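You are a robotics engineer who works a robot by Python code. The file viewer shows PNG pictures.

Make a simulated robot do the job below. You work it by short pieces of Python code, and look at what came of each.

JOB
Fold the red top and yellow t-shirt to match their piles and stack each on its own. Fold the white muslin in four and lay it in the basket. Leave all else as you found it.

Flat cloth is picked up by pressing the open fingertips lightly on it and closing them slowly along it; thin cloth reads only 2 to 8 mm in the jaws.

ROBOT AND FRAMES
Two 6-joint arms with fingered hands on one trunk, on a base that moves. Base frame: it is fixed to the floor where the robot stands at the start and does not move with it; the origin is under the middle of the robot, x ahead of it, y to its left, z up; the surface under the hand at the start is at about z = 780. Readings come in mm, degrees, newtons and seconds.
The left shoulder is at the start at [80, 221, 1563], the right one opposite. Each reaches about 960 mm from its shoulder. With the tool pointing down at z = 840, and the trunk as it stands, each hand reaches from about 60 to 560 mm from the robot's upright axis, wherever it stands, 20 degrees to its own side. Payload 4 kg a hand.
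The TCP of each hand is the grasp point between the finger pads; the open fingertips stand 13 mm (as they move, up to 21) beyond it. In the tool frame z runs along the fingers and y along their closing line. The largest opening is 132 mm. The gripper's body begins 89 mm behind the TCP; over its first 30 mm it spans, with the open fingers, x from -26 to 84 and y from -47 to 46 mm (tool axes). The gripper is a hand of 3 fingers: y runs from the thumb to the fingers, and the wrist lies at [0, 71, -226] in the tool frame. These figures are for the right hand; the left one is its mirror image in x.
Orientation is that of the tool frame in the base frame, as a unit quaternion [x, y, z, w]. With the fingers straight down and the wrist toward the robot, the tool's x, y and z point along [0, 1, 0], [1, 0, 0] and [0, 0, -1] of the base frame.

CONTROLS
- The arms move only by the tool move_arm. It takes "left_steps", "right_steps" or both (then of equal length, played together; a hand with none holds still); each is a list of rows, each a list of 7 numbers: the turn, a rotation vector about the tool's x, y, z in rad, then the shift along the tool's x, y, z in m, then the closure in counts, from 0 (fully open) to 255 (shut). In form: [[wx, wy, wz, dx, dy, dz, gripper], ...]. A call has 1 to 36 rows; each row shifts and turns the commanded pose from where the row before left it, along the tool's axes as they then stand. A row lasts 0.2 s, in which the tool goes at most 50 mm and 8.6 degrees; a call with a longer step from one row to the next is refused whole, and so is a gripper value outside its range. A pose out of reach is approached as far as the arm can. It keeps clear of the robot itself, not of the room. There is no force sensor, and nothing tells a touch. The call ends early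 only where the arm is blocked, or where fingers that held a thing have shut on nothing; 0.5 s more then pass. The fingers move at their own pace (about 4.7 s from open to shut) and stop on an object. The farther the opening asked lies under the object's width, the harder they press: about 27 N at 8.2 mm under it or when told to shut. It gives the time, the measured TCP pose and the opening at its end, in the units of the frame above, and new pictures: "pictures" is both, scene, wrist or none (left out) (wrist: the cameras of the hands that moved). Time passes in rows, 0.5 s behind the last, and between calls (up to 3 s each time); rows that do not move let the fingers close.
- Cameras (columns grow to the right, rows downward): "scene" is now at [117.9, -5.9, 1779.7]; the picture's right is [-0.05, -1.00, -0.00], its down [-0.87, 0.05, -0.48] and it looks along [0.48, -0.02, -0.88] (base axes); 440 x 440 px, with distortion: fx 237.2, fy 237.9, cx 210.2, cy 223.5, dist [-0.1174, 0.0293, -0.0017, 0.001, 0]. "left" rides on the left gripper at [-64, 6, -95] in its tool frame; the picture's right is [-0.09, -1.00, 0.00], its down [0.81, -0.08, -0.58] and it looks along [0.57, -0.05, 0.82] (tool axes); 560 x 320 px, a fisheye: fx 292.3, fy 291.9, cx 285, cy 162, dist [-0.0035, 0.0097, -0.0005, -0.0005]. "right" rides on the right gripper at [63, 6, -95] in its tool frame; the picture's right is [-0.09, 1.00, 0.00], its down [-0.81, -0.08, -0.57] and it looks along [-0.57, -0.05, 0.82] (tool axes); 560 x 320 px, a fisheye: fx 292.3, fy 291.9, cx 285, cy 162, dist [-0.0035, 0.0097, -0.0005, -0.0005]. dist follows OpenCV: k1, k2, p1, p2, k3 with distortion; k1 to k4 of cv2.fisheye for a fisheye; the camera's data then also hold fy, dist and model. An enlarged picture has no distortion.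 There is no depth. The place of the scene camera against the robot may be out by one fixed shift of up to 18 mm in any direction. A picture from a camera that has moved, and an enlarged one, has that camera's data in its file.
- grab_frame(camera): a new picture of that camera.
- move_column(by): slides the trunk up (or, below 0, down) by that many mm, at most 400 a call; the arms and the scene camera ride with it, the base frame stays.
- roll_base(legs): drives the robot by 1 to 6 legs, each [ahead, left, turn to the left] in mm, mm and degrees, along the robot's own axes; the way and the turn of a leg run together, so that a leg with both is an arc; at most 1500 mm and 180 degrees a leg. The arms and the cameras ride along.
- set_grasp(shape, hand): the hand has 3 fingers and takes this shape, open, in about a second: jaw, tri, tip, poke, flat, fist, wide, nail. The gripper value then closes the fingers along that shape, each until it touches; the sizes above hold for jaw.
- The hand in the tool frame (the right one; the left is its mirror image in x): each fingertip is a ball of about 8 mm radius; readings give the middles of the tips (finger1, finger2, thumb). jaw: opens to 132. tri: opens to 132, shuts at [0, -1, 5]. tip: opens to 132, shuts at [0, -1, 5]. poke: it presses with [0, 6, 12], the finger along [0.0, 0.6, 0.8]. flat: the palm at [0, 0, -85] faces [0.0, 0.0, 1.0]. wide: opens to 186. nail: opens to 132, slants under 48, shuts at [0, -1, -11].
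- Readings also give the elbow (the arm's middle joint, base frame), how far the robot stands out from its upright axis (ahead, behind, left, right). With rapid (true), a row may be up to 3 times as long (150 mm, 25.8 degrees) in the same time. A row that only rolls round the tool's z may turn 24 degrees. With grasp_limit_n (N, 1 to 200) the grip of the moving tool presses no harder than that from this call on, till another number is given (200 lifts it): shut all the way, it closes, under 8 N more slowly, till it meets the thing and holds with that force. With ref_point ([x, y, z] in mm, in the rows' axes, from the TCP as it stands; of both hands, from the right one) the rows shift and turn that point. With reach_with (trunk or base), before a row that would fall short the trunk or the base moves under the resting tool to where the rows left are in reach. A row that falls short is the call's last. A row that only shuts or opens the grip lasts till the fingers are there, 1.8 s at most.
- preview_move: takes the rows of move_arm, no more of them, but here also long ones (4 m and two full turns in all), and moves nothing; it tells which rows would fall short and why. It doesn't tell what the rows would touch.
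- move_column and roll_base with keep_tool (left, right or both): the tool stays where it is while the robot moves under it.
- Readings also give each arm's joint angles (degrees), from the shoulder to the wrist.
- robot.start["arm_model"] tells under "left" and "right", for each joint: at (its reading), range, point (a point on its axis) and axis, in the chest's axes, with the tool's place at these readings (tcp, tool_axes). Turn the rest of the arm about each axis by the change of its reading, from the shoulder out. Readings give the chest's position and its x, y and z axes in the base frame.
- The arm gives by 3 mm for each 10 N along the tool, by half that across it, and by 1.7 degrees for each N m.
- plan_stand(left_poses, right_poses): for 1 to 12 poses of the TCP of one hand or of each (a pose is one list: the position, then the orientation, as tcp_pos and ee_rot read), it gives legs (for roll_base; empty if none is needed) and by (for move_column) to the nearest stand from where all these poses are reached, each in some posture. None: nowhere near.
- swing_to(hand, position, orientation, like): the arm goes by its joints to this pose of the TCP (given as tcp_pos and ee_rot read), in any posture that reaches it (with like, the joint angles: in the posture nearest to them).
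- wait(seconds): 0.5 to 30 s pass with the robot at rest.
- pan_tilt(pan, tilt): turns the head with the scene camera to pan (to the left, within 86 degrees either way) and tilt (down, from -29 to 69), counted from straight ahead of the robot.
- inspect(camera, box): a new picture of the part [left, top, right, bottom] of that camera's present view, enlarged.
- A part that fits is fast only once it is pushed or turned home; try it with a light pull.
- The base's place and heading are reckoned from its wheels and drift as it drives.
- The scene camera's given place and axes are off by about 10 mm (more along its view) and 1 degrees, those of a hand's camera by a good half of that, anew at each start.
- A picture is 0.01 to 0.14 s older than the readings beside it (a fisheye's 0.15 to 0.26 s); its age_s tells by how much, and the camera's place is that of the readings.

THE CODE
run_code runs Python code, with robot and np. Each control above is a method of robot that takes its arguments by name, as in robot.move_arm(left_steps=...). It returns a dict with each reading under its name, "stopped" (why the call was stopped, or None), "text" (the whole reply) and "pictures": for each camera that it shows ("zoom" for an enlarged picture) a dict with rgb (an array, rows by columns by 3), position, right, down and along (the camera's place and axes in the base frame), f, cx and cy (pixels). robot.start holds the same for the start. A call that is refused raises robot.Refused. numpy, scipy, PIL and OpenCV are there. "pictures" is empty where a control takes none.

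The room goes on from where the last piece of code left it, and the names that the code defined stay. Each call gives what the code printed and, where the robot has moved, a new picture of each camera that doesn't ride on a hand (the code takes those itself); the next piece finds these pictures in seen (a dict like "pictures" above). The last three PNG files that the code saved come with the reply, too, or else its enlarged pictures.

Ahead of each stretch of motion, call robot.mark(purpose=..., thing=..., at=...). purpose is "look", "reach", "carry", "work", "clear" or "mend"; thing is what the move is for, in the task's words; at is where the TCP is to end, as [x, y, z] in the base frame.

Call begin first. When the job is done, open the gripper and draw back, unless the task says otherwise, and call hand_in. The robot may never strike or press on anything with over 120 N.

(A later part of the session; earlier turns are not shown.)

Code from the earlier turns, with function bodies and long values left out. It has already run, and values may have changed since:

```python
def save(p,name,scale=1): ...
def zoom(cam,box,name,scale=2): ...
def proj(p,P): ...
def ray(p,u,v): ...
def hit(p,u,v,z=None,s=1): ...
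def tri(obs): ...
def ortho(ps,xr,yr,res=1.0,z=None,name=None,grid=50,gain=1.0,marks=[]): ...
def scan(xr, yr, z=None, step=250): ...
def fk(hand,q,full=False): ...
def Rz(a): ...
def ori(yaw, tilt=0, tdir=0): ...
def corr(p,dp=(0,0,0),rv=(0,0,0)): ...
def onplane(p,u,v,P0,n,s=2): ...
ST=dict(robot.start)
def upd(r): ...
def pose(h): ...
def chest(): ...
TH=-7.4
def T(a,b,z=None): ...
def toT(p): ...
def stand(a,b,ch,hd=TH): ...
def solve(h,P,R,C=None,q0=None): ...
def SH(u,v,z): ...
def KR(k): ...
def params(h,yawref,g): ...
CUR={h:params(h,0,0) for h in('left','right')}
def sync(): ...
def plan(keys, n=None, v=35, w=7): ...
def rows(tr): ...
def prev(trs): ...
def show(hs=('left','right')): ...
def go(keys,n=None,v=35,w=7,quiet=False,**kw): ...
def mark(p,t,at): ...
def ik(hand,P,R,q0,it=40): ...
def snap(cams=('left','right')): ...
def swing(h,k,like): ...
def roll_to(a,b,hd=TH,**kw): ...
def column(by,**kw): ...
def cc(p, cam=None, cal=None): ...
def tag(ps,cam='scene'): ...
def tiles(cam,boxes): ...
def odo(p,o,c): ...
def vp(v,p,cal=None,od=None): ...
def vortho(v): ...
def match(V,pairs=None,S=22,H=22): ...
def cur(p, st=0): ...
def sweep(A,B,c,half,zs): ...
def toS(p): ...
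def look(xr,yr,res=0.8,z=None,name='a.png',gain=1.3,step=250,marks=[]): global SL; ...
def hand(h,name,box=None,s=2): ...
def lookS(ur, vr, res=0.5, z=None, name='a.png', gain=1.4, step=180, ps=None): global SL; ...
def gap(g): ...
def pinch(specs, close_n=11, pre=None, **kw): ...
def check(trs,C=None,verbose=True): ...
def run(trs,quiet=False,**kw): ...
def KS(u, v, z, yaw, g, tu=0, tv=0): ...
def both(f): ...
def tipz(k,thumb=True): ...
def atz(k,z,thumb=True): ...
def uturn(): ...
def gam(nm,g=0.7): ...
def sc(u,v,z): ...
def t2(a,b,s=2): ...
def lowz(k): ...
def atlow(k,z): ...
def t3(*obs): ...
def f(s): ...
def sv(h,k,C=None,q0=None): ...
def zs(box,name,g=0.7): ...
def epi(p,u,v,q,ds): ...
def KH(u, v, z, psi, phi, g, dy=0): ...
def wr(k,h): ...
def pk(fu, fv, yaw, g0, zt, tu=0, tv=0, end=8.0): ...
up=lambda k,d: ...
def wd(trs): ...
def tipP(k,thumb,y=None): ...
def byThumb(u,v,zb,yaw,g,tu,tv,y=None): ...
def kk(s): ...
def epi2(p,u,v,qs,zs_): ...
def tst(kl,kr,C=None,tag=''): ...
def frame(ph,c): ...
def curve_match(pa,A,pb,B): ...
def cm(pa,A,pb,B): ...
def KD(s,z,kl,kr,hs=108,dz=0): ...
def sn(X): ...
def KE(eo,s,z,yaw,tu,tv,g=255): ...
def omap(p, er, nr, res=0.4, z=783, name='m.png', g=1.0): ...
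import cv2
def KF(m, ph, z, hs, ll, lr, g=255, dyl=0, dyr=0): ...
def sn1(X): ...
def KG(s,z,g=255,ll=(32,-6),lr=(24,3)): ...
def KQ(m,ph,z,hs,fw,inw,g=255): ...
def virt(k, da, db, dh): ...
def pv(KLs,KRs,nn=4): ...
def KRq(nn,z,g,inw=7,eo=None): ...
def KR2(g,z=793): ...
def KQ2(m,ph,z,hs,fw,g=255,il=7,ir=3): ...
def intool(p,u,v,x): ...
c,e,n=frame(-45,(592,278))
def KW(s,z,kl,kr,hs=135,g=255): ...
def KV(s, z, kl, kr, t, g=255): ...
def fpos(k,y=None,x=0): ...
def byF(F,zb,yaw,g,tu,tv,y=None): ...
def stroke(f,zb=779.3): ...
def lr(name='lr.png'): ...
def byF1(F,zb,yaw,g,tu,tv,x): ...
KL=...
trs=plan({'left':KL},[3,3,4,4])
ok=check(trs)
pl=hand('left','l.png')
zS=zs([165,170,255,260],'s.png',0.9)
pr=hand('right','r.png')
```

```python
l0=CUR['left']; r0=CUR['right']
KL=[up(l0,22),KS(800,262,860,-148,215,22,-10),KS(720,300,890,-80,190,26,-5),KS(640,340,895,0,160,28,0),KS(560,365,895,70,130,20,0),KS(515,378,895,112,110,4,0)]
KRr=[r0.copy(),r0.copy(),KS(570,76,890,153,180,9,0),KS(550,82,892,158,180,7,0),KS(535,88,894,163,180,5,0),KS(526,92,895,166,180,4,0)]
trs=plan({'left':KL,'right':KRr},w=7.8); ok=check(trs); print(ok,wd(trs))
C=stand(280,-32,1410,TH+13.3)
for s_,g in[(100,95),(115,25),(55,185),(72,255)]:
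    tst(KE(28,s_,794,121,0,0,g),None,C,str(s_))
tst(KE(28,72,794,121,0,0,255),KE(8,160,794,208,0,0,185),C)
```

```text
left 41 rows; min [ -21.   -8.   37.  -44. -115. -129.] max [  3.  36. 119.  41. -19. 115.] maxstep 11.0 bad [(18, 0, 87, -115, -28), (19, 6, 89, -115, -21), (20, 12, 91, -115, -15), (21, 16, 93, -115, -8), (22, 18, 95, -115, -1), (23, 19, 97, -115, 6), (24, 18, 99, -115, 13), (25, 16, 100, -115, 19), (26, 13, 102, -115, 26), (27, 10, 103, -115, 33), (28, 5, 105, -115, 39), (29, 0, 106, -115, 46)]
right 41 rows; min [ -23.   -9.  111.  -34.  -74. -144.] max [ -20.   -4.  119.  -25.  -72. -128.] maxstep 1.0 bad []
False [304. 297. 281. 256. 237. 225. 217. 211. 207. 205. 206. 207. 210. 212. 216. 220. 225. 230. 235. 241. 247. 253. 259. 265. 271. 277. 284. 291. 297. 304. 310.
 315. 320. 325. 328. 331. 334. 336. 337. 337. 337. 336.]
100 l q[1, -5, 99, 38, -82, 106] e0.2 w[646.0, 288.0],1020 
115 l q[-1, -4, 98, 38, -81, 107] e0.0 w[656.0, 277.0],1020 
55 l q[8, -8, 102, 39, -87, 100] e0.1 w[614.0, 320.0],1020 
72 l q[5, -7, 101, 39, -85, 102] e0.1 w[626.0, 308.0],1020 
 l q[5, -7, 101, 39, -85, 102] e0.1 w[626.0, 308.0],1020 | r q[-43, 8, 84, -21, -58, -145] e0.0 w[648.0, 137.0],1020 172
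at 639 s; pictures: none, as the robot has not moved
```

```python
KL=[up(l0,22),KS(800,258,858,-148,215,24,-10),KS(745,290,885,-80,190,33,-4),KS(690,325,885,-5,160,42,0),KS(590,360,890,65,130,30,4),KS(515,378,895,110,110,4,0)]
trs=plan({'left':KL,'right':KRr},w=7.8); ok=check(trs); print(ok,wd(trs))
T_=trs['left']; print([(int(toS(k)[0]),int(toS(k)[1]),int(lowz(k))) for k in T_[::3]])
```

```text
left 40 rows; min [ -23.   -8.   37.  -48. -104. -129.] max [  3.  36. 118.  39. -19. 114.] maxstep 12.0 bad []
right 40 rows; min [ -23.   -9.  111.  -34.  -74. -144.] max [ -20.   -4.  119.  -25.  -72. -128.] maxstep 1.0 bad []
True [304. 297. 280. 252. 231. 219. 210. 204. 200. 198. 199. 200. 202. 204. 207. 210. 213. 217. 221. 226. 231. 237. 243. 250. 256. 263. 270. 276. 282. 288. 294.
 299. 305. 311. 317. 322. 327. 331. 334. 336. 337.]
[(837, 254, 779), (813, 256, 828), (784, 263, 846), (766, 274, 859), (750, 286, 868), (734, 297, 865), (719, 307, 859), (703, 317, 854), (681, 328, 851), (649, 341, 854), (612, 353, 861), (579, 362, 870), (547, 370, 877), (520, 376, 879)]
at 639 s; pictures: none, as the robot has not moved
```

```python
mark('reach','white muslin',KL[-1])
run(trs)
zS=zs([165,165,255,255],'s.png',1.1)
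omap(zS,(-180,220),(-40,240),0.42,785,'m.png',1.3)
zS0=zS
```

```text
left pos [559.0, 310.2, 894.9] cmd [559.4 308.5 895.  102.6   4.   -0.5 110. ] w 74.1 tips [[-11.9, 45.0, 4.7], [11.8, 44.9, 5.2], [-0.1, -46.2, 4.2]] q [3.2, -8.5, 0.0, 119.2, 38.3, -92.2, 113.3]
right pos [532.7, 24.7, 896.2] cmd [533.5  23.5 895.  158.6   4.   -0.5 180. ] w 40.5 tips [[11.9, 28.2, 5.7], [-11.7, 28.1, 5.1], [0.0, -28.7, 3.9]] q [-23.7, -9.8, 0.0, 120.1, -25.7, -74.2, -142.9]
base [101.6, 197.1, -7.4] chest [105.8, 195.9, 1409.9] t 648.6
at 649 s; pictures: scene, s.png, m.png
```

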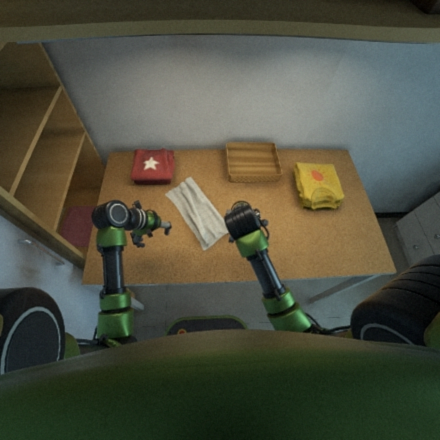

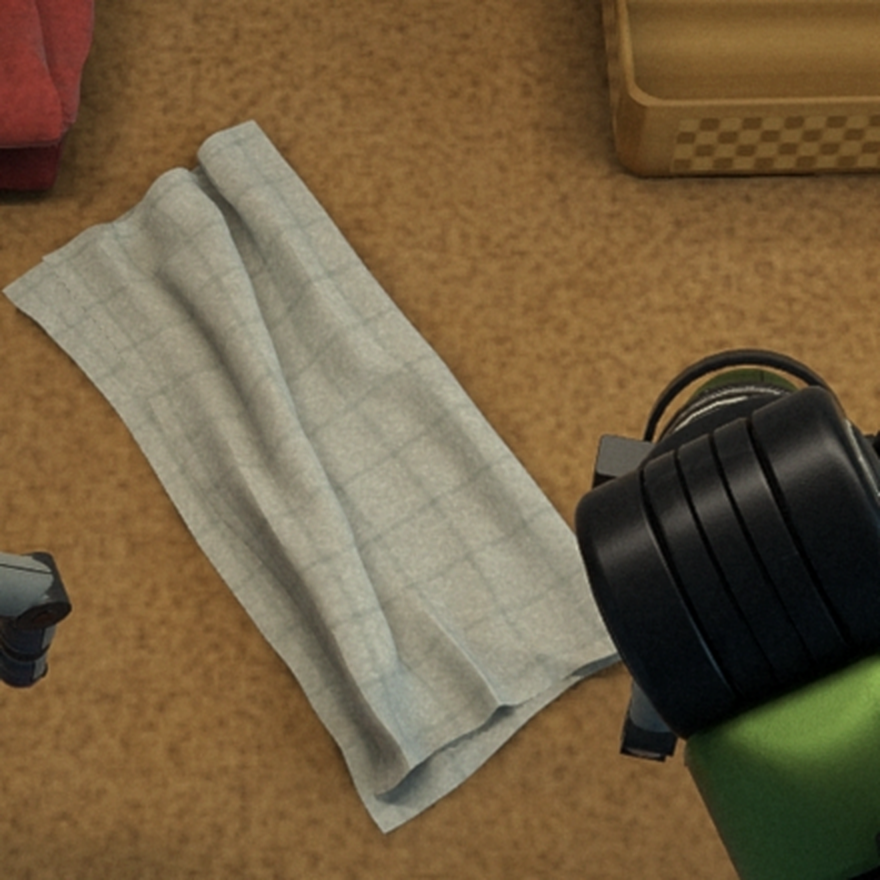

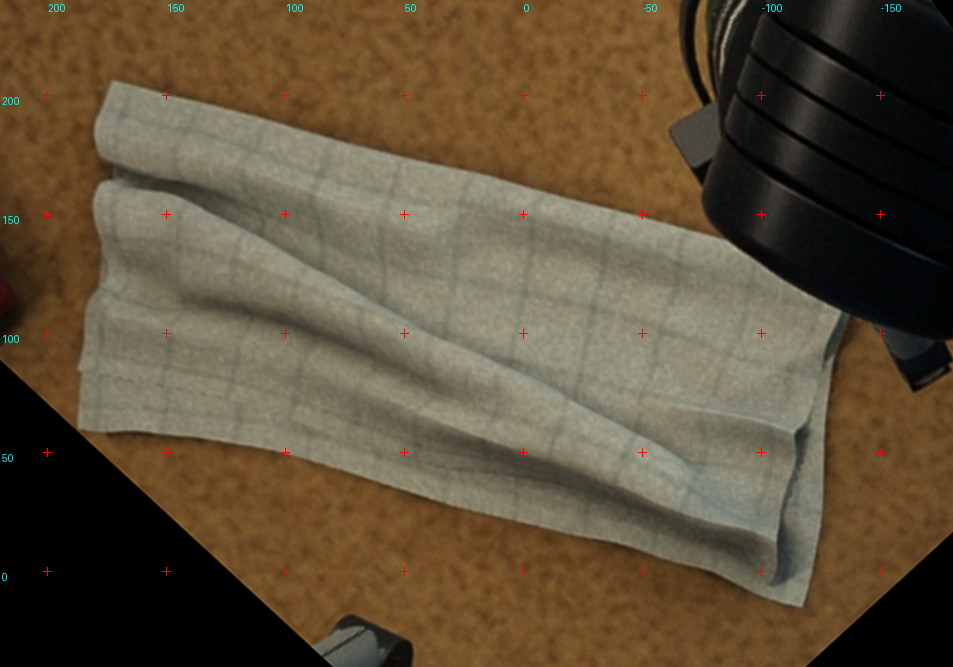

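```python
mark('reach','white muslin',SH(673,232,895))
r=roll_to(280,-32,TH+13.3)
show()
print(toS(CUR['left']),toS(CUR['right']),CUR)
pl=hand('left','l.png'); pr=hand('right','r.png')
zS=zs([110,130,330,350],'s.png',0.9)
```

```text
Traceback (most recent call last):
  File "code271", line 3, in <module>
    r=roll_to(280,-32,TH+13.3)
  File "code11", line 14, in roll_to
    sync(); print('roll',r['stopped'],ST['robot x, y, heading'],toT(ST['robot x, y, heading'])); return r
    ~~~~^^
  File "code8", line 10, in sync
    for h in CUR: CUR[h]=params(h,CUR[h][3],CUR[h][6])
                         ~~~~~~^^^^^^^^^^^^^^^^^^^^^^^
  File "code8", line 7, in params
    return K(P,yaw,g,tilt,td)
TypeError: 'list' object is not callable
at 652 s; pictures: scene
```

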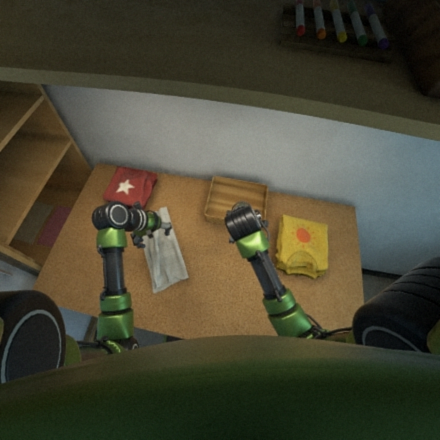

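```python
def K(P,yaw,g,tilt=0,td=0): return np.array([P[0],P[1],P[2],yaw,tilt*np.cos(np.radians(td)),tilt*np.sin(np.radians(td)),g],float)
sync(); show()
print(toS(CUR['left']),toS(CUR['right']),CUR,toT(ST['robot x, y, heading']))
pl=hand('left','l.png'); pr=hand('right','r.png')
zS=zs([110,130,330,350],'s.png',0.9)
```

```text
left pos [693.6, 139.4, 895.2] cmd [693.6 139.4 895.2 116.2   4.3   0.3 110. ] w 74.1 tips [[-11.9, 45.0, 4.7], [11.8, 44.9, 5.2], [-0.1, -46.2, 4.2]] q [3.2, -8.7, 0.0, 119.3, 38.3, -92.1, 113.4]
right pos [734.0, -144.1, 896.6] cmd [ 734.  -144.1  896.6  171.9    4.1    0.4  180. ] w 40.5 tips [[11.9, 28.2, 5.7], [-11.7, 28.1, 5.1], [0.0, -28.7, 3.9]] q [-23.8, -9.8, 0.0, 120.1, -25.7, -74.2, -142.8]
base [280.9, -76.3, 6.2] chest [279.2, -76.6, 1409.9] t 651.5
[669.9 227.6] [746.4 -48.4] {'left': array([693.6       , 139.4       , 895.2       , 116.15260405,   4.28820192,   0.28972941, 110.        ]), 'right': array([ 734.        , -144.1       ,  896.6       ,  171.88652428,    4.08732599,    0.36000571,  180.        ])} [288.4 -39.5]
at 652 s; pictures: l.png, r.png, s.png
```

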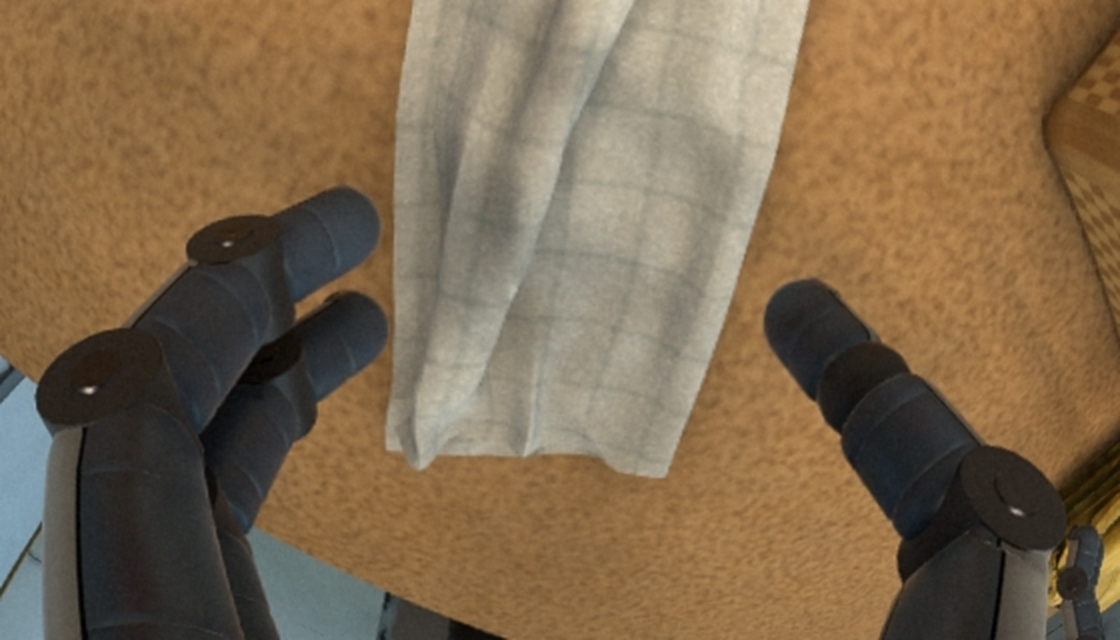

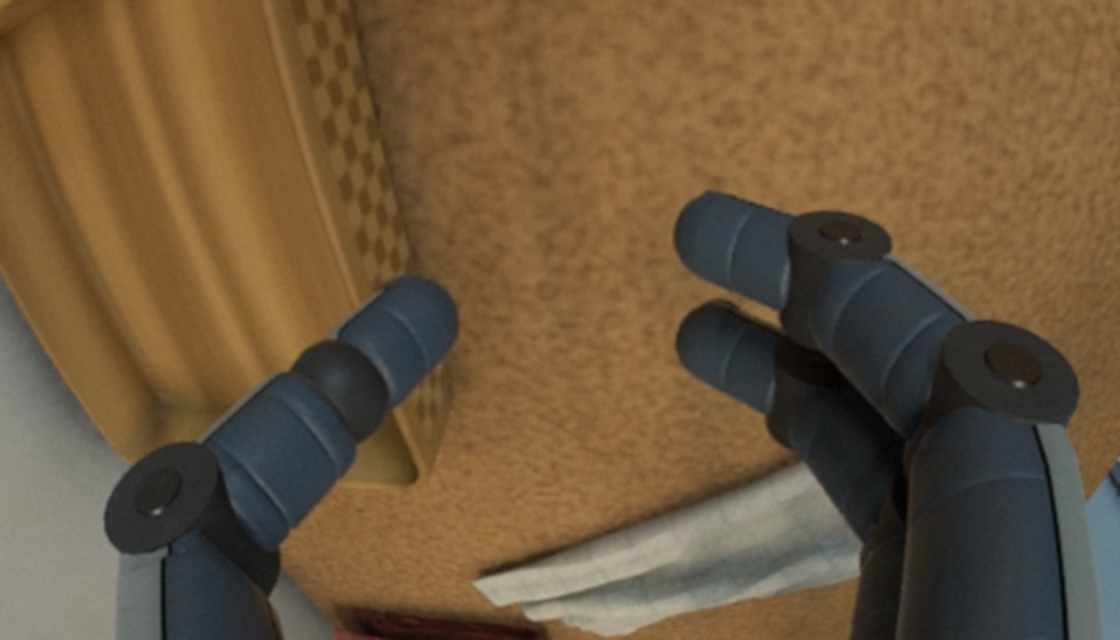

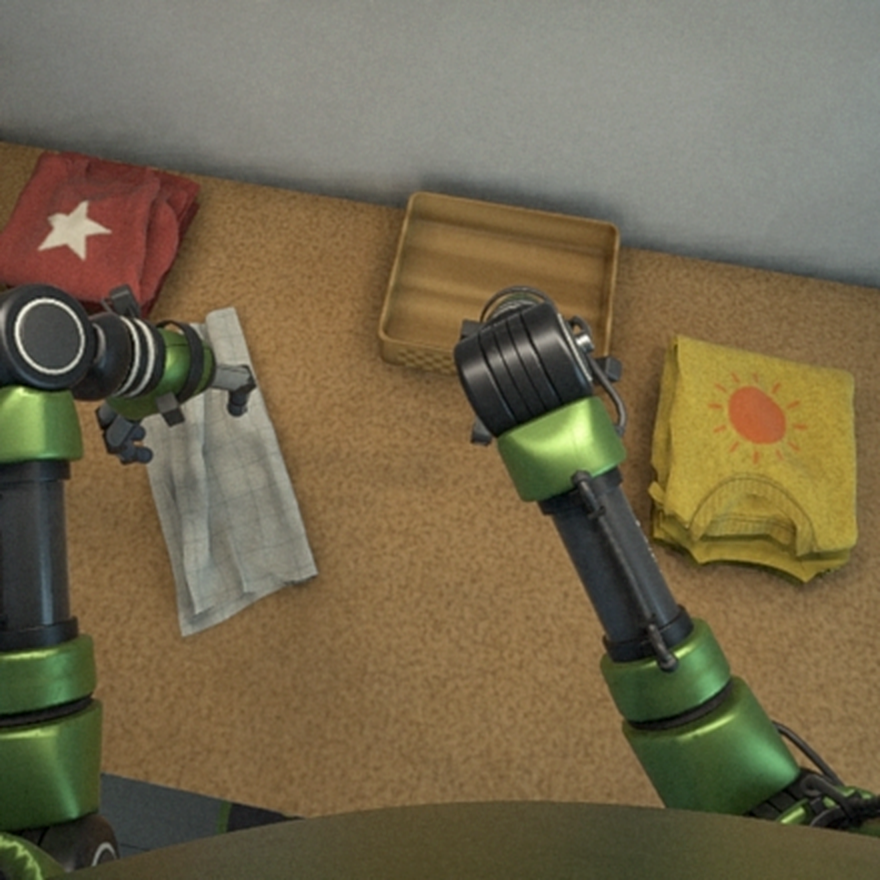

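```python
omap(pl,(-180,220),(-40,240),0.42,784,'m.png',1.1)
def zhit(p,u,v,z):
    d=ray(p,u,v); t=(z-p['position'][2])/d[2]; return p['position']+t*d
print(np.asarray(zS['rgb']).shape)
sc=np.asarray(zS['rgb']).shape[0]/880
print('rim',[np.round(toS(zhit(zS,u*sc,v*sc,834))).tolist() for u,v in[(412,191),(622,224),(377,338),(610,360)]])
print('strip',[sn(zhit(zS,u*sc,v*sc,783)) for u,v in[(184,635),(317,573),(233,308)]],[sn(hit(pl,u,v,783,2)) for u,v in[(387,450),(667,477)]])
print('rim r',[np.round(toS(hit(pr,u,v,834,2))).tolist() for u,v in[(272,0),(345,270),(420,486),(130,462),(0,272)]],'rim l',np.round(toS(hit(pl,1043,128,834,2))))
zl=hand('left','l.png',[180,0,330,150],1); gam('l.png',1.3)
```

```text
(440, 440, 3)
rim [[1020.0, 78.0], [1020.0, -162.0], [822.0, 80.0], [842.0, -162.0]]
strip [[-119.0, -9.0, 783.0], [-139.0, 125.0, 783.0], [170.0, 206.0, 783.0]] [[-115.0, -13.0, 783.0], [-152.0, 125.0, 783.0]]
rim r [[822.0, -112.0], [824.0, -26.0], [831.0, 83.0], [1020.0, 81.0], [1026.0, -50.0]] rim l [799. 125.]
at 652 s; pictures: m.png, l.png
```

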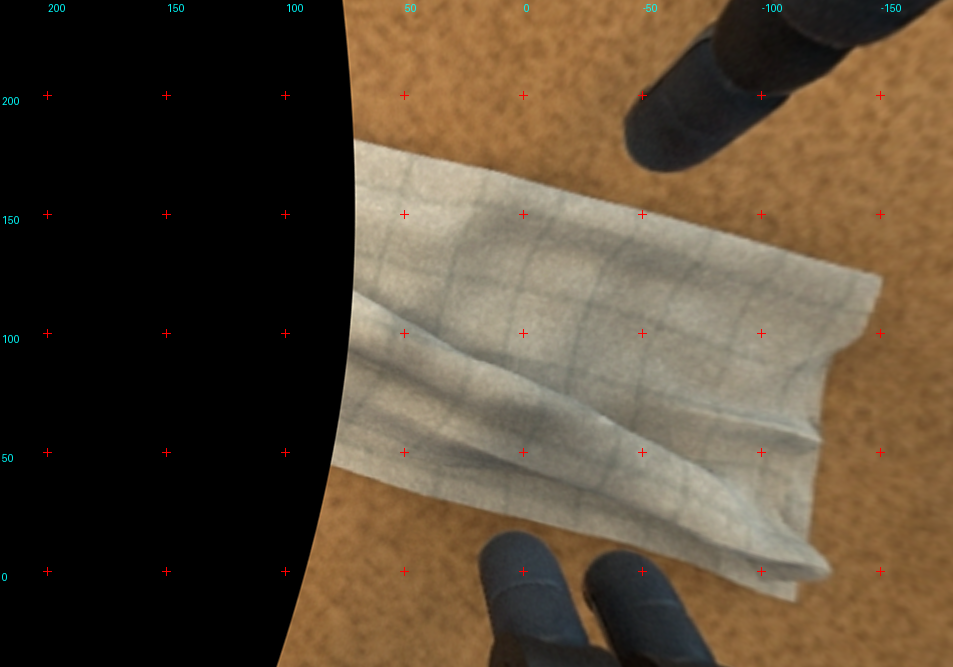

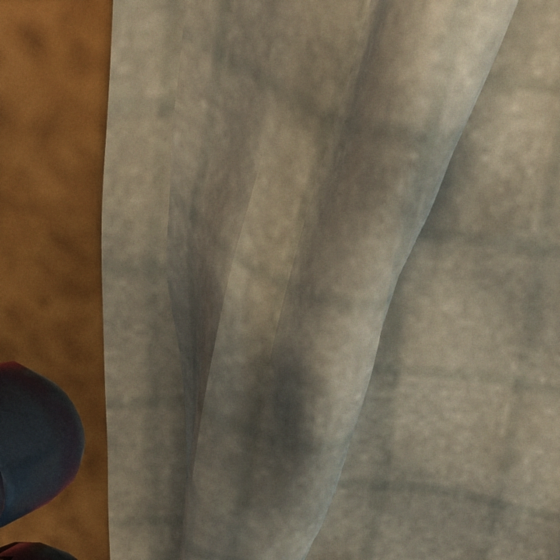

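```python
ims=[]
for i in range(6):
    z=robot.inspect(camera='left',box=[185,0,415,230])['pictures']['zoom']; ims.append(np.asarray(z['rgb']).astype(float))
z['cam']='left'; z=cc(z); A=np.mean(ims,0)
z2=dict(z); 
G=A[...,0]; B=cv2.GaussianBlur(G,(0,0),9); H=np.clip(128+(cv2.GaussianBlur(G,(0,0),1.3)-B)*12,0,255).astype('u1')
z2['rgb']=np.dstack([H]*3); omap(z2,(-130,90),(0,200),0.25,786,'m.png',1.0)
z2['rgb']=np.clip((A-60)*2,0,255).astype('u1'); omap(z2,(-130,90),(0,200),0.25,786,'m2.png',1.0)
```

```text
at 652 s; pictures: m.png, m2.png
```

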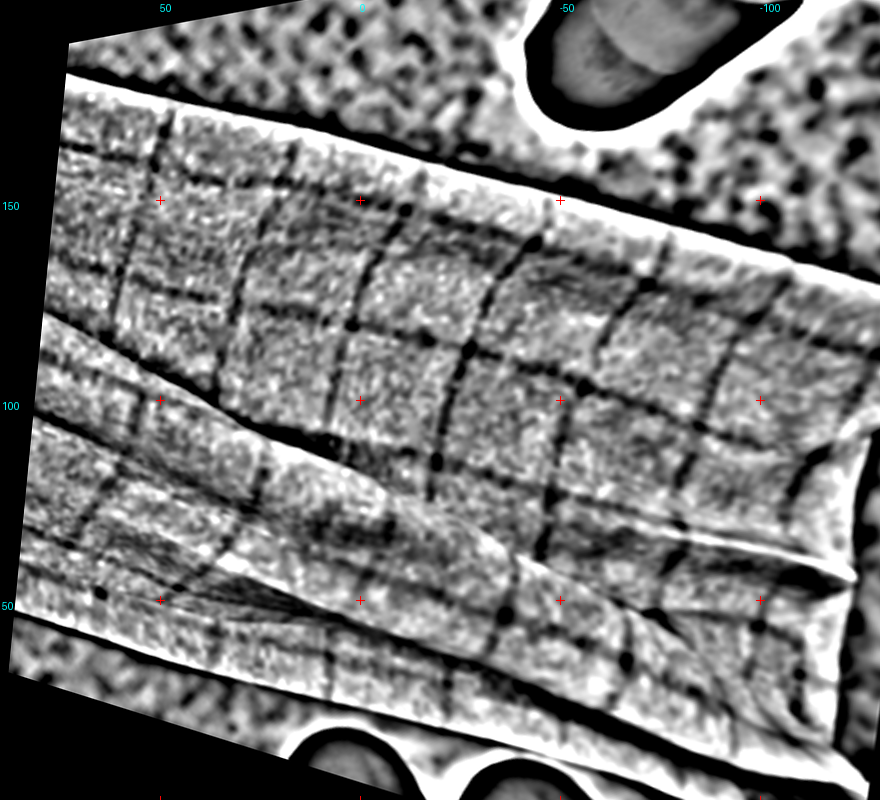

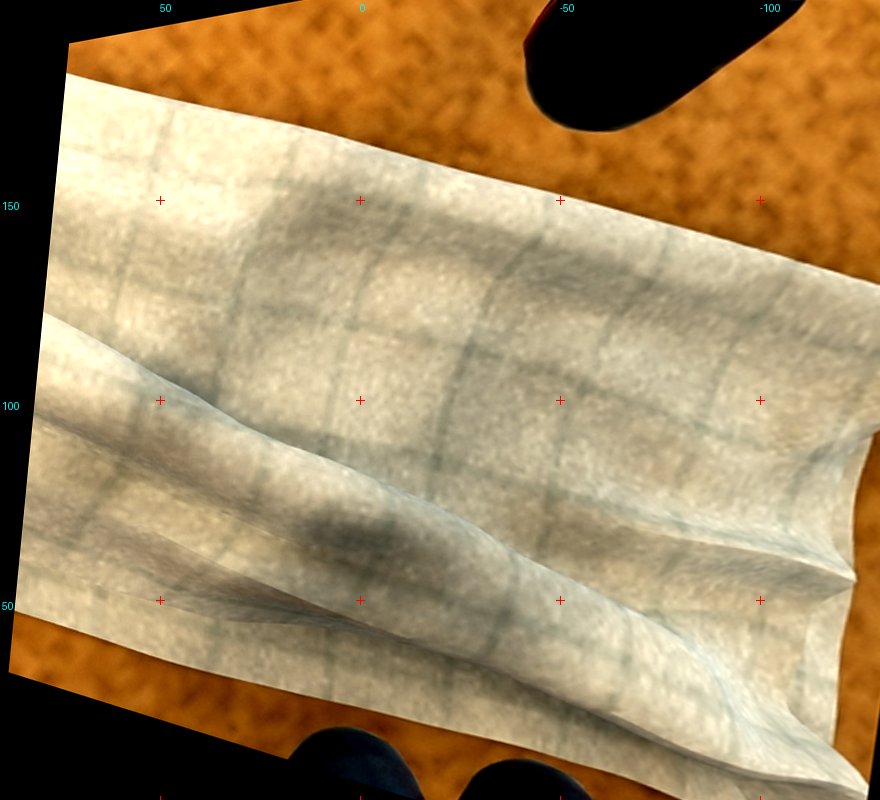

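```python
c_old,e_old,n_old=c.copy(),e.copy(),n.copy()
c,e,n=frame(-57,c_old+37*e_old+33*n_old)
print(c,e,n)
z2['rgb']=np.dstack([H]*3); omap(z2,(-110,70),(-20,160),0.25,785,'m.png',1.0)
YL=121.; YR=213.
pinL=byF(c+6*e+26*n,779.3,YL,208,*(31*n))
kr0=atz(KE(11,101,794,YR,0,0,180),779.2)
KL=[up(byF(c+6*e+24*n,779.3,YL,196,*(27*n)),40),up(pinL,14),up(pinL,14),up(pinL,14)]
KRr=[KE(-8,205,880,196,2,0,180),KE(8,125,850,209,0,0,180),up(kr0,30),up(kr0,24)]
trs=plan({'left':KL,'right':KRr},[6,4,3,1]); ok=check(trs); print(ok,wd(trs))
```

```text
[641.49747468 280.82842712] [0.83867057 0.54463904] [ 0.54463904 -0.83867057]
left 14 rows; min [  3.  -9.  92.  38. -95.  83.] max [ 24.  -6. 119.  70. -91. 114.] maxstep 6.0 bad []
right 14 rows; min [ -46.   -9.   81.  -26.  -74. -149.] max [ -23.   13.  119.  -19.  -59. -143.] maxstep 4.0 bad []
True [337. 337. 338. 339. 339. 337. 330. 319. 308. 297. 285. 274. 263. 258. 256.]
at 652 s; pictures: m.png
```

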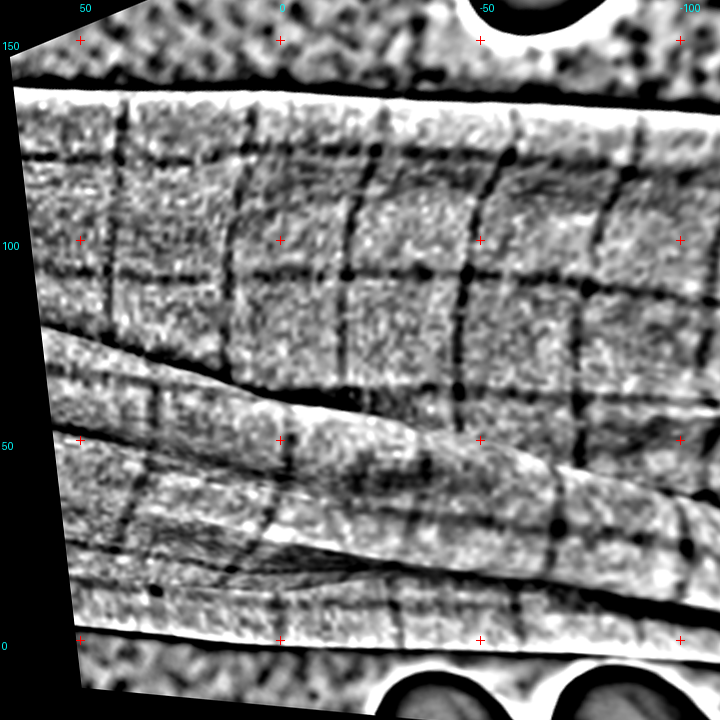

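```python
pinL=byF(c+24*e+22*n,779.3,YL,208,*(31*n))
kr0=atz(KE(13,101,794,YR,0,0,180),779.2)
KL=[up(byF(c+22*e+20*n,779.3,YL,196,*(27*n)),44),up(pinL,22),up(pinL,10),up(pinL,8)]
KRr=[KE(-8,205,880,196,2,0,180),KE(8,125,850,209,0,0,180),up(kr0,30),up(kr0,24)]
trs=plan({'left':KL,'right':KRr},[6,4,3,1]); ok=check(trs); assert ok
mark('reach','white muslin',kr0)
run(trs)
pl=hand('left','l.png'); pr=hand('right','r.png')
def enh(h,box,er,nr,name,res=0.25,z=785):
    ims=[]
    for i in range(4):
        zz=robot.inspect(camera=h,box=box)['pictures']['zoom']; ims.append(np.asarray(zz['rgb']).astype(float))
    zz['cam']=h; zz=cc(zz); A=np.mean(ims,0); G=A[...,0]; B=cv2.GaussianBlur(G,(0,0),9)
    Hh=np.clip(0.6*A+50+((cv2.GaussianBlur(G,(0,0),1.2)-B)*6)[...,None],0,255).astype('u1'); z2=dict(zz); z2['rgb']=Hh
    omap(z2,er,nr,res,z,name,1.0); return z2
zr=enh('right',[130,20,430,320],(-80,100),(-20,160),'m.png')
```

```text
left 14 rows; min [  3.  -8.  88.  38. -96.  82.] max [ 25.  -3. 119.  70. -92. 114.] maxstep 6.0 bad []
right 14 rows; min [ -46.   -9.   81.  -26.  -74. -149.] max [ -23.   13.  119.  -19.  -59. -143.] maxstep 4.0 bad []
left pos [709.3, 173.2, 809.4] cmd [709.2 172.8 810.  113.6  13.4 -28.  208. ] w 25.8 tips [[-11.8, 18.1, 3.7], [11.6, 18.4, 4.9], [0.4, -19.5, 2.7]] q [25.3, -3.8, 0.0, 89.1, 70.3, -95.2, 82.3]
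right pos [727.9, 110.8, 814.8] cmd [727.7 110.4 815.4 205.6   0.    0.  180. ] w 40.5 tips [[11.9, 28.2, 5.7], [-11.7, 28.1, 5.1], [0.0, -28.7, 3.9]] q [-46.4, 12.7, 0.0, 81.8, -19.5, -59.1, -148.6]
base [280.9, -76.2, 6.2] chest [280.2, -75.6, 1409.9] t 654.9
at 655 s; pictures: scene, l.png, r.png, m.png
```

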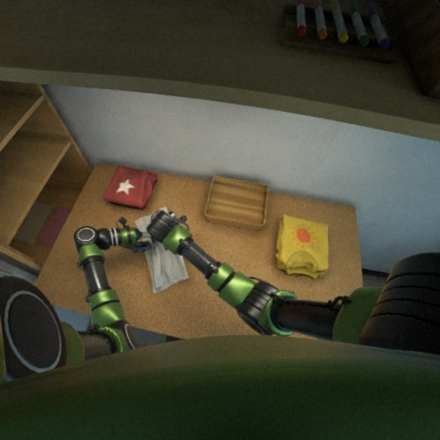

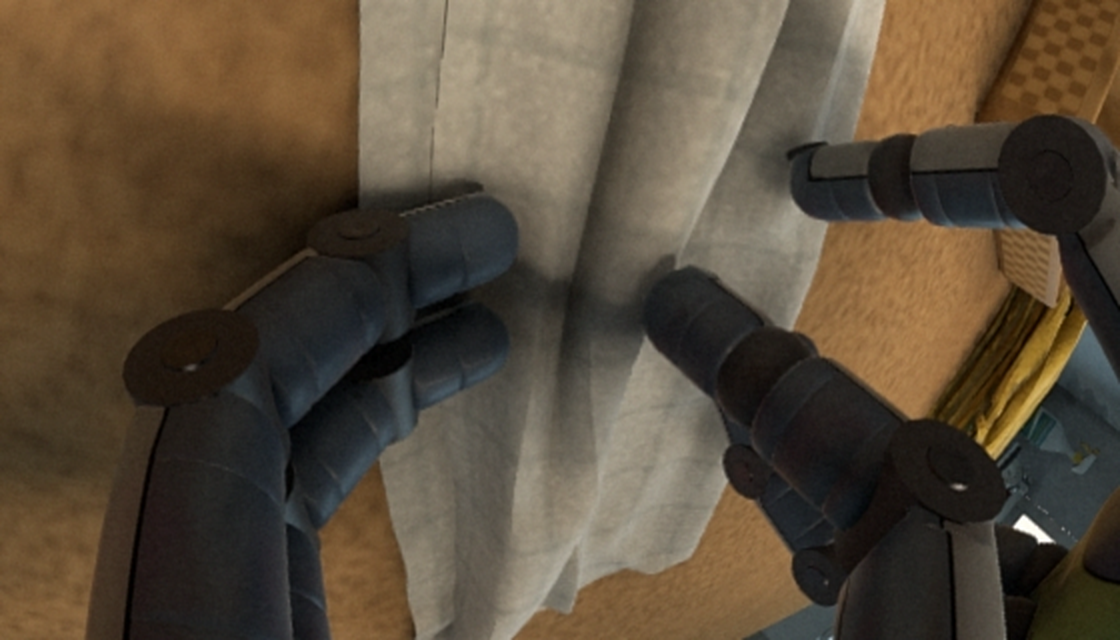

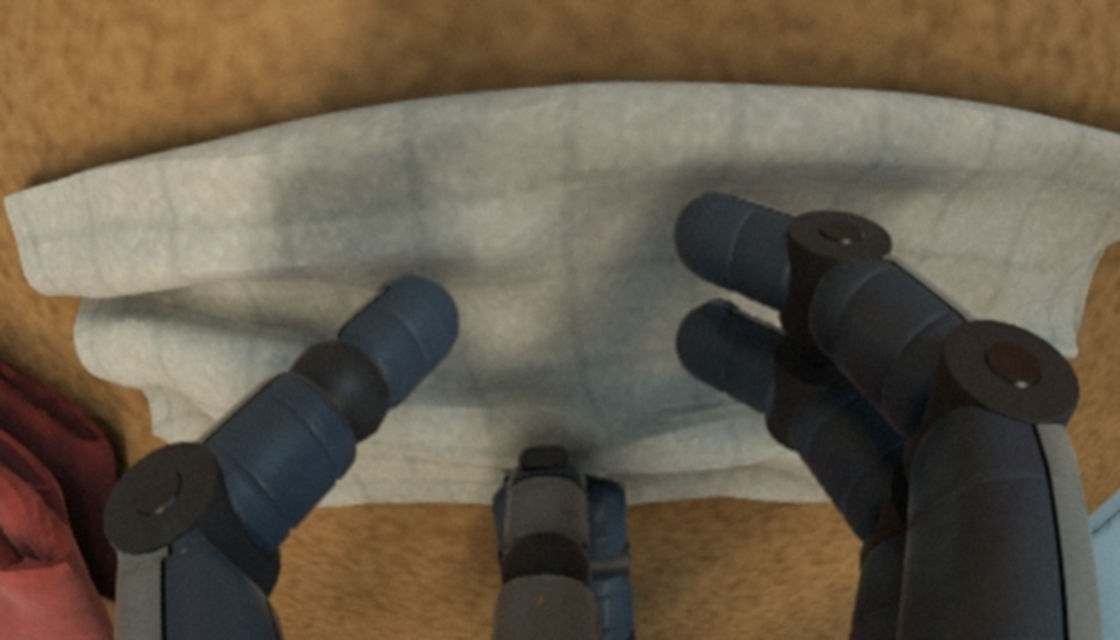

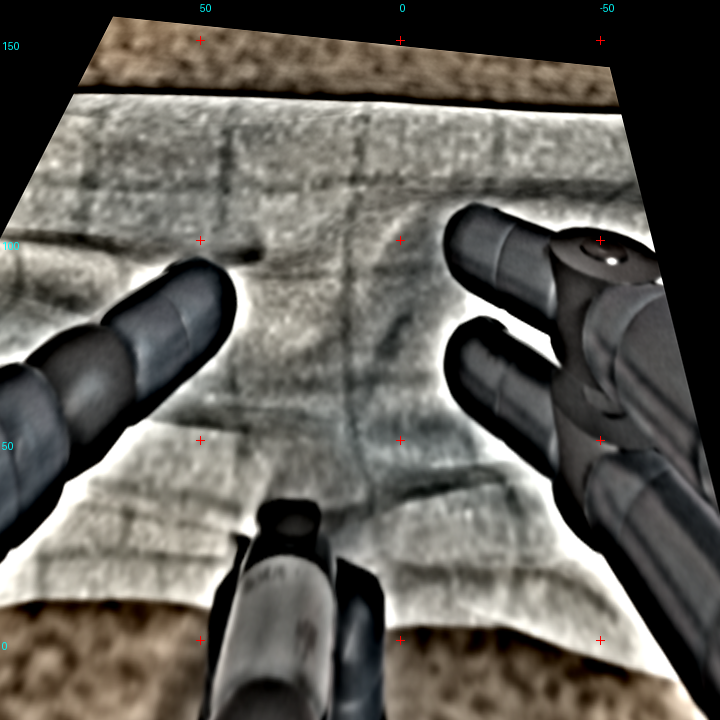

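```python
print([sn(hit(pl,u,v,784,2)) for u,v in[(445,5),(437,100),(432,185),(358,5),(358,195),(382,465),(440,440)]])
print([sn(fpos(CUR['left'],None,x)) for x in(-12,12)])
```

```text
[[75.0, 19.0, 784.0], [58.0, 17.0, 784.0], [42.0, 16.0, 784.0], [76.0, 4.0, 784.0], [43.0, 2.0, 784.0], [-28.0, -3.0, 784.0], [-26.0, 13.0, 784.0]]
[[36.0, 22.0, 796.0], [12.0, 22.0, 795.0]]
at 655 s; pictures: none, as the robot has not moved
```

```python
pinL=byF(c+24*e+23.5*n,779.8,YL,208,*(31*n))
kr0=atz(KE(13,101,794,YR,0,0,180),779.8)
kr1=kr0.copy(); kr1[6]=255; kr1[2]+=0.2
KL=[pinL]*5
KRr=[kr0,kr0,kr1,kr1,KE(12,108,806,YR,0,0,255)]
trs=plan({'left':KL,'right':KRr},[4,1,9,2,4]); ok=check(trs); assert ok
mark('reach','white muslin',kr1)
run(trs)
pl=hand('left','l.png'); pr=hand('right','r.png')
```

```text
left 20 rows; min [ 25.  -3.  87.  70. -95.  81.] max [ 25.  -3.  89.  70. -94.  82.] maxstep 1.0 bad []
right 20 rows; min [ -46.   12.   77.  -20.  -59. -149.] max [ -45.   13.   81.  -19.  -55. -147.] maxstep 1.0 bad []
left pos [710.1, 172.4, 802.1] cmd [709.8 171.5 802.5 113.6  13.4 -28.  208. ] w 20.9 tips [[-11.8, 15.2, 5.2], [12.1, 16.9, 4.7], [-0.3, -17.9, 3.5]] q [25.1, -3.5, 0.0, 87.6, 70.2, -94.6, 81.2]
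right pos [729.9, 103.9, 805.3] cmd [729.8 103.7 806.  205.6   0.    0.  255. ] w 11.6 tips [[11.2, 7.4, 3.1], [-11.8, 9.7, 3.3], [-0.1, -7.4, 0.1]] q [-45.7, 12.2, 0.0, 81.0, -19.3, -57.6, -148.9]
base [280.9, -76.2, 6.2] chest [280.1, -75.7, 1409.9] t 660.3
at 660 s; pictures: scene, l.png, r.png
```

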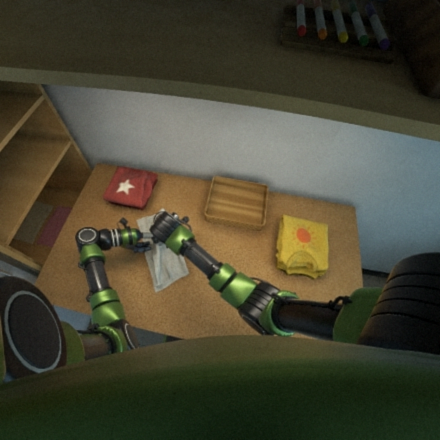

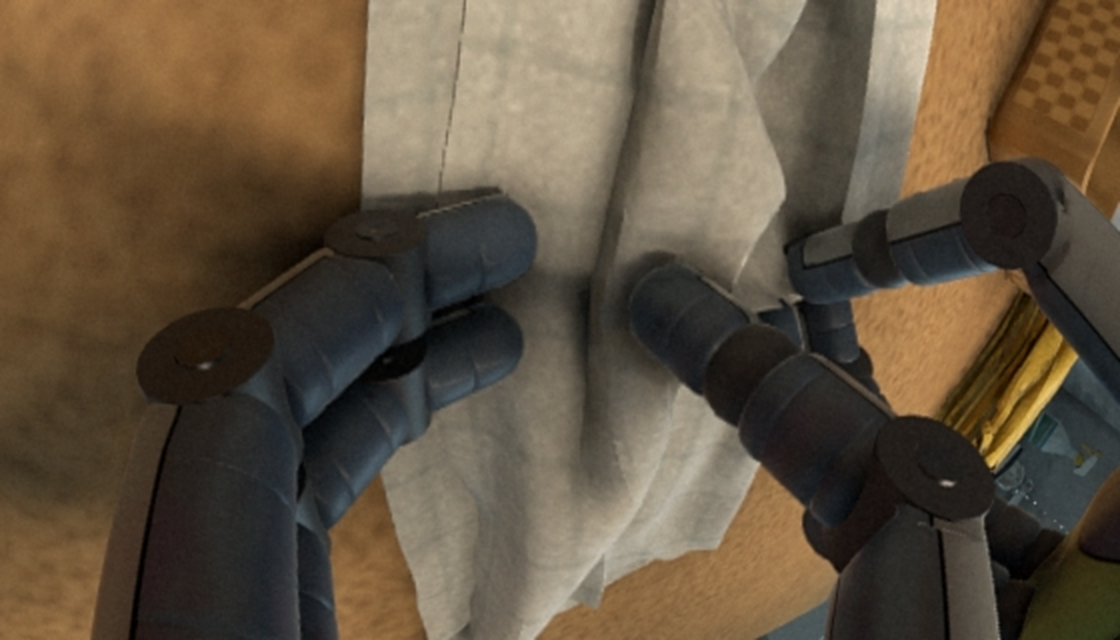

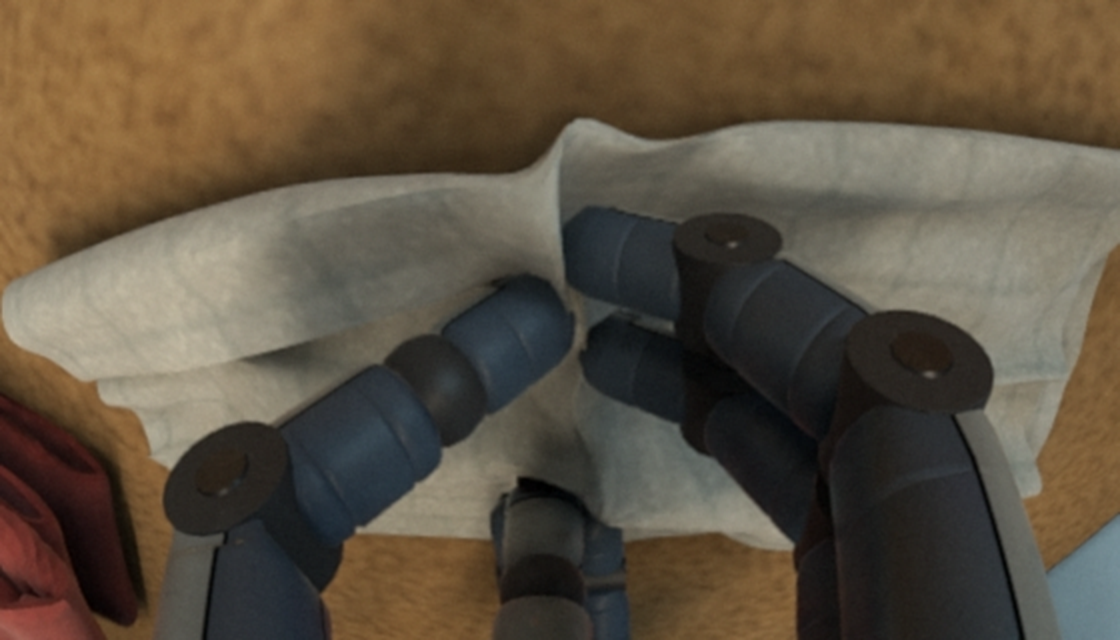

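```python
print([sn(hit(pl,u,v,784,2)) for u,v in[(465,5),(452,100),(440,188),(368,5),(361,195),(383,475)]])
zr=hand('right','r.png',[200,30,380,270],1); gam('r.png',0.8)
zl=hand('left','l.png',[330,60,480,230],1); gam('l.png',0.7); lr()
zS=zs([130,195,205,300],'s.png',1.0)
```

```text
[[76.0, 21.0, 784.0], [60.0, 19.0, 784.0], [44.0, 16.0, 784.0], [77.0, 5.0, 784.0], [46.0, 2.0, 784.0], [-23.0, -3.0, 784.0]]
at 660 s; pictures: l.png, lr.png, s.png
```

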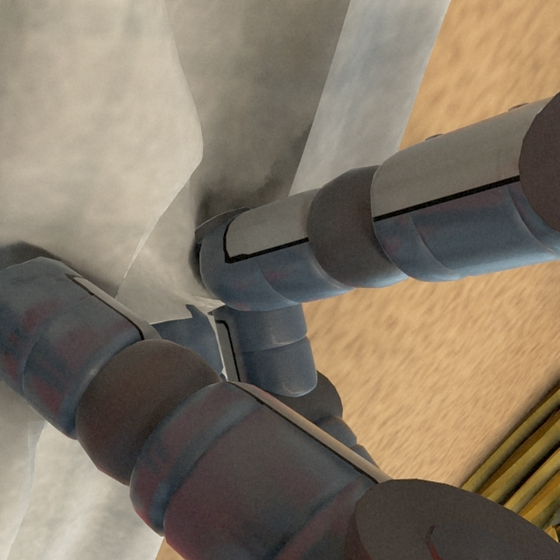

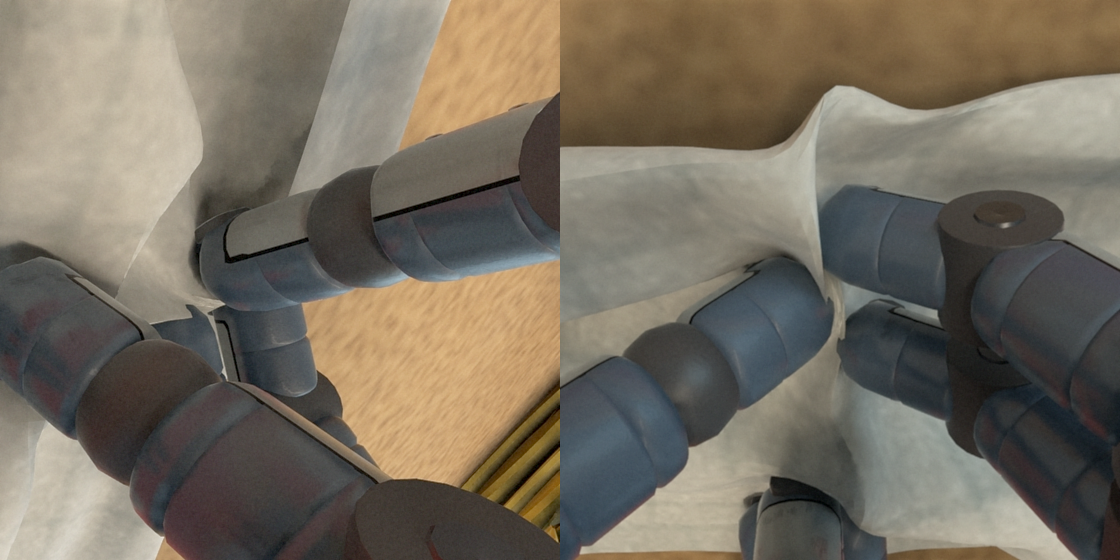

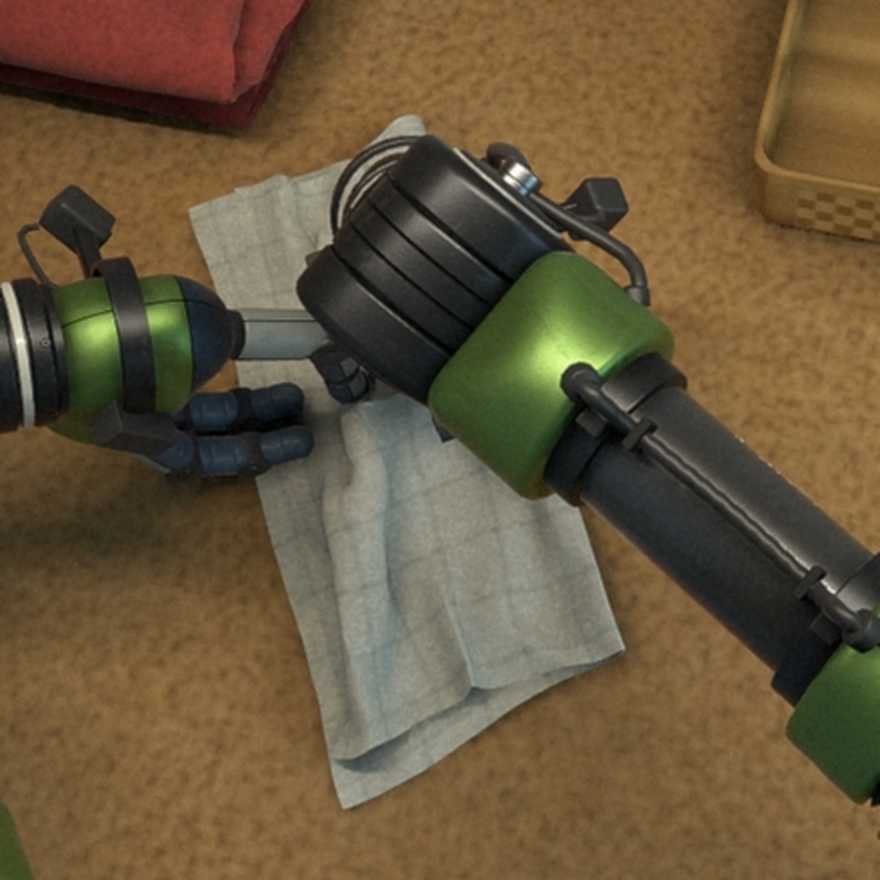

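```python
KRr=[KE(9,130,807,YR,0,0,255)]
trs=plan({'right':KRr},[5]); assert check(trs)
mark('work','white muslin',KRr[-1])
run(trs); show(['left'])
pl=hand('left','l.png'); pr=hand('right','r.png')
zS=zs([130,195,205,300],'s.png',1.0)
```

```text
right 5 rows; min [ -45.   10.   81.  -19.  -57. -152.] max [ -43.   12.   83.  -17.  -57. -149.] maxstep 1.0 bad []
right pos [736.9, 82.8, 806.2] cmd [736.6  82.5 807.  205.6   0.    0.  255. ] w 11.6 tips [[11.2, 7.4, 3.1], [-11.8, 9.7, 3.3], [-0.1, -7.4, 0.1]] q [-43.3, 10.3, 0.0, 83.6, -17.6, -57.5, -151.8]
base [280.9, -76.2, 6.2] chest [280.0, -76.1, 1409.9] t 661.9
left pos [710.4, 171.9, 802.8] cmd [709.8 171.5 802.5 113.6  13.4 -28.  208. ] w 23.6 tips [[-11.6, 19.6, 3.6], [11.7, 18.8, 4.4], [-0.5, -22.2, 5.3]] q [25.0, -3.5, 0.0, 87.7, 70.3, -94.5, 81.3]
base [280.9, -76.2, 6.2] chest [280.0, -76.1, 1409.9] t 661.9
at 662 s; pictures: scene, l.png, r.png, s.png
```

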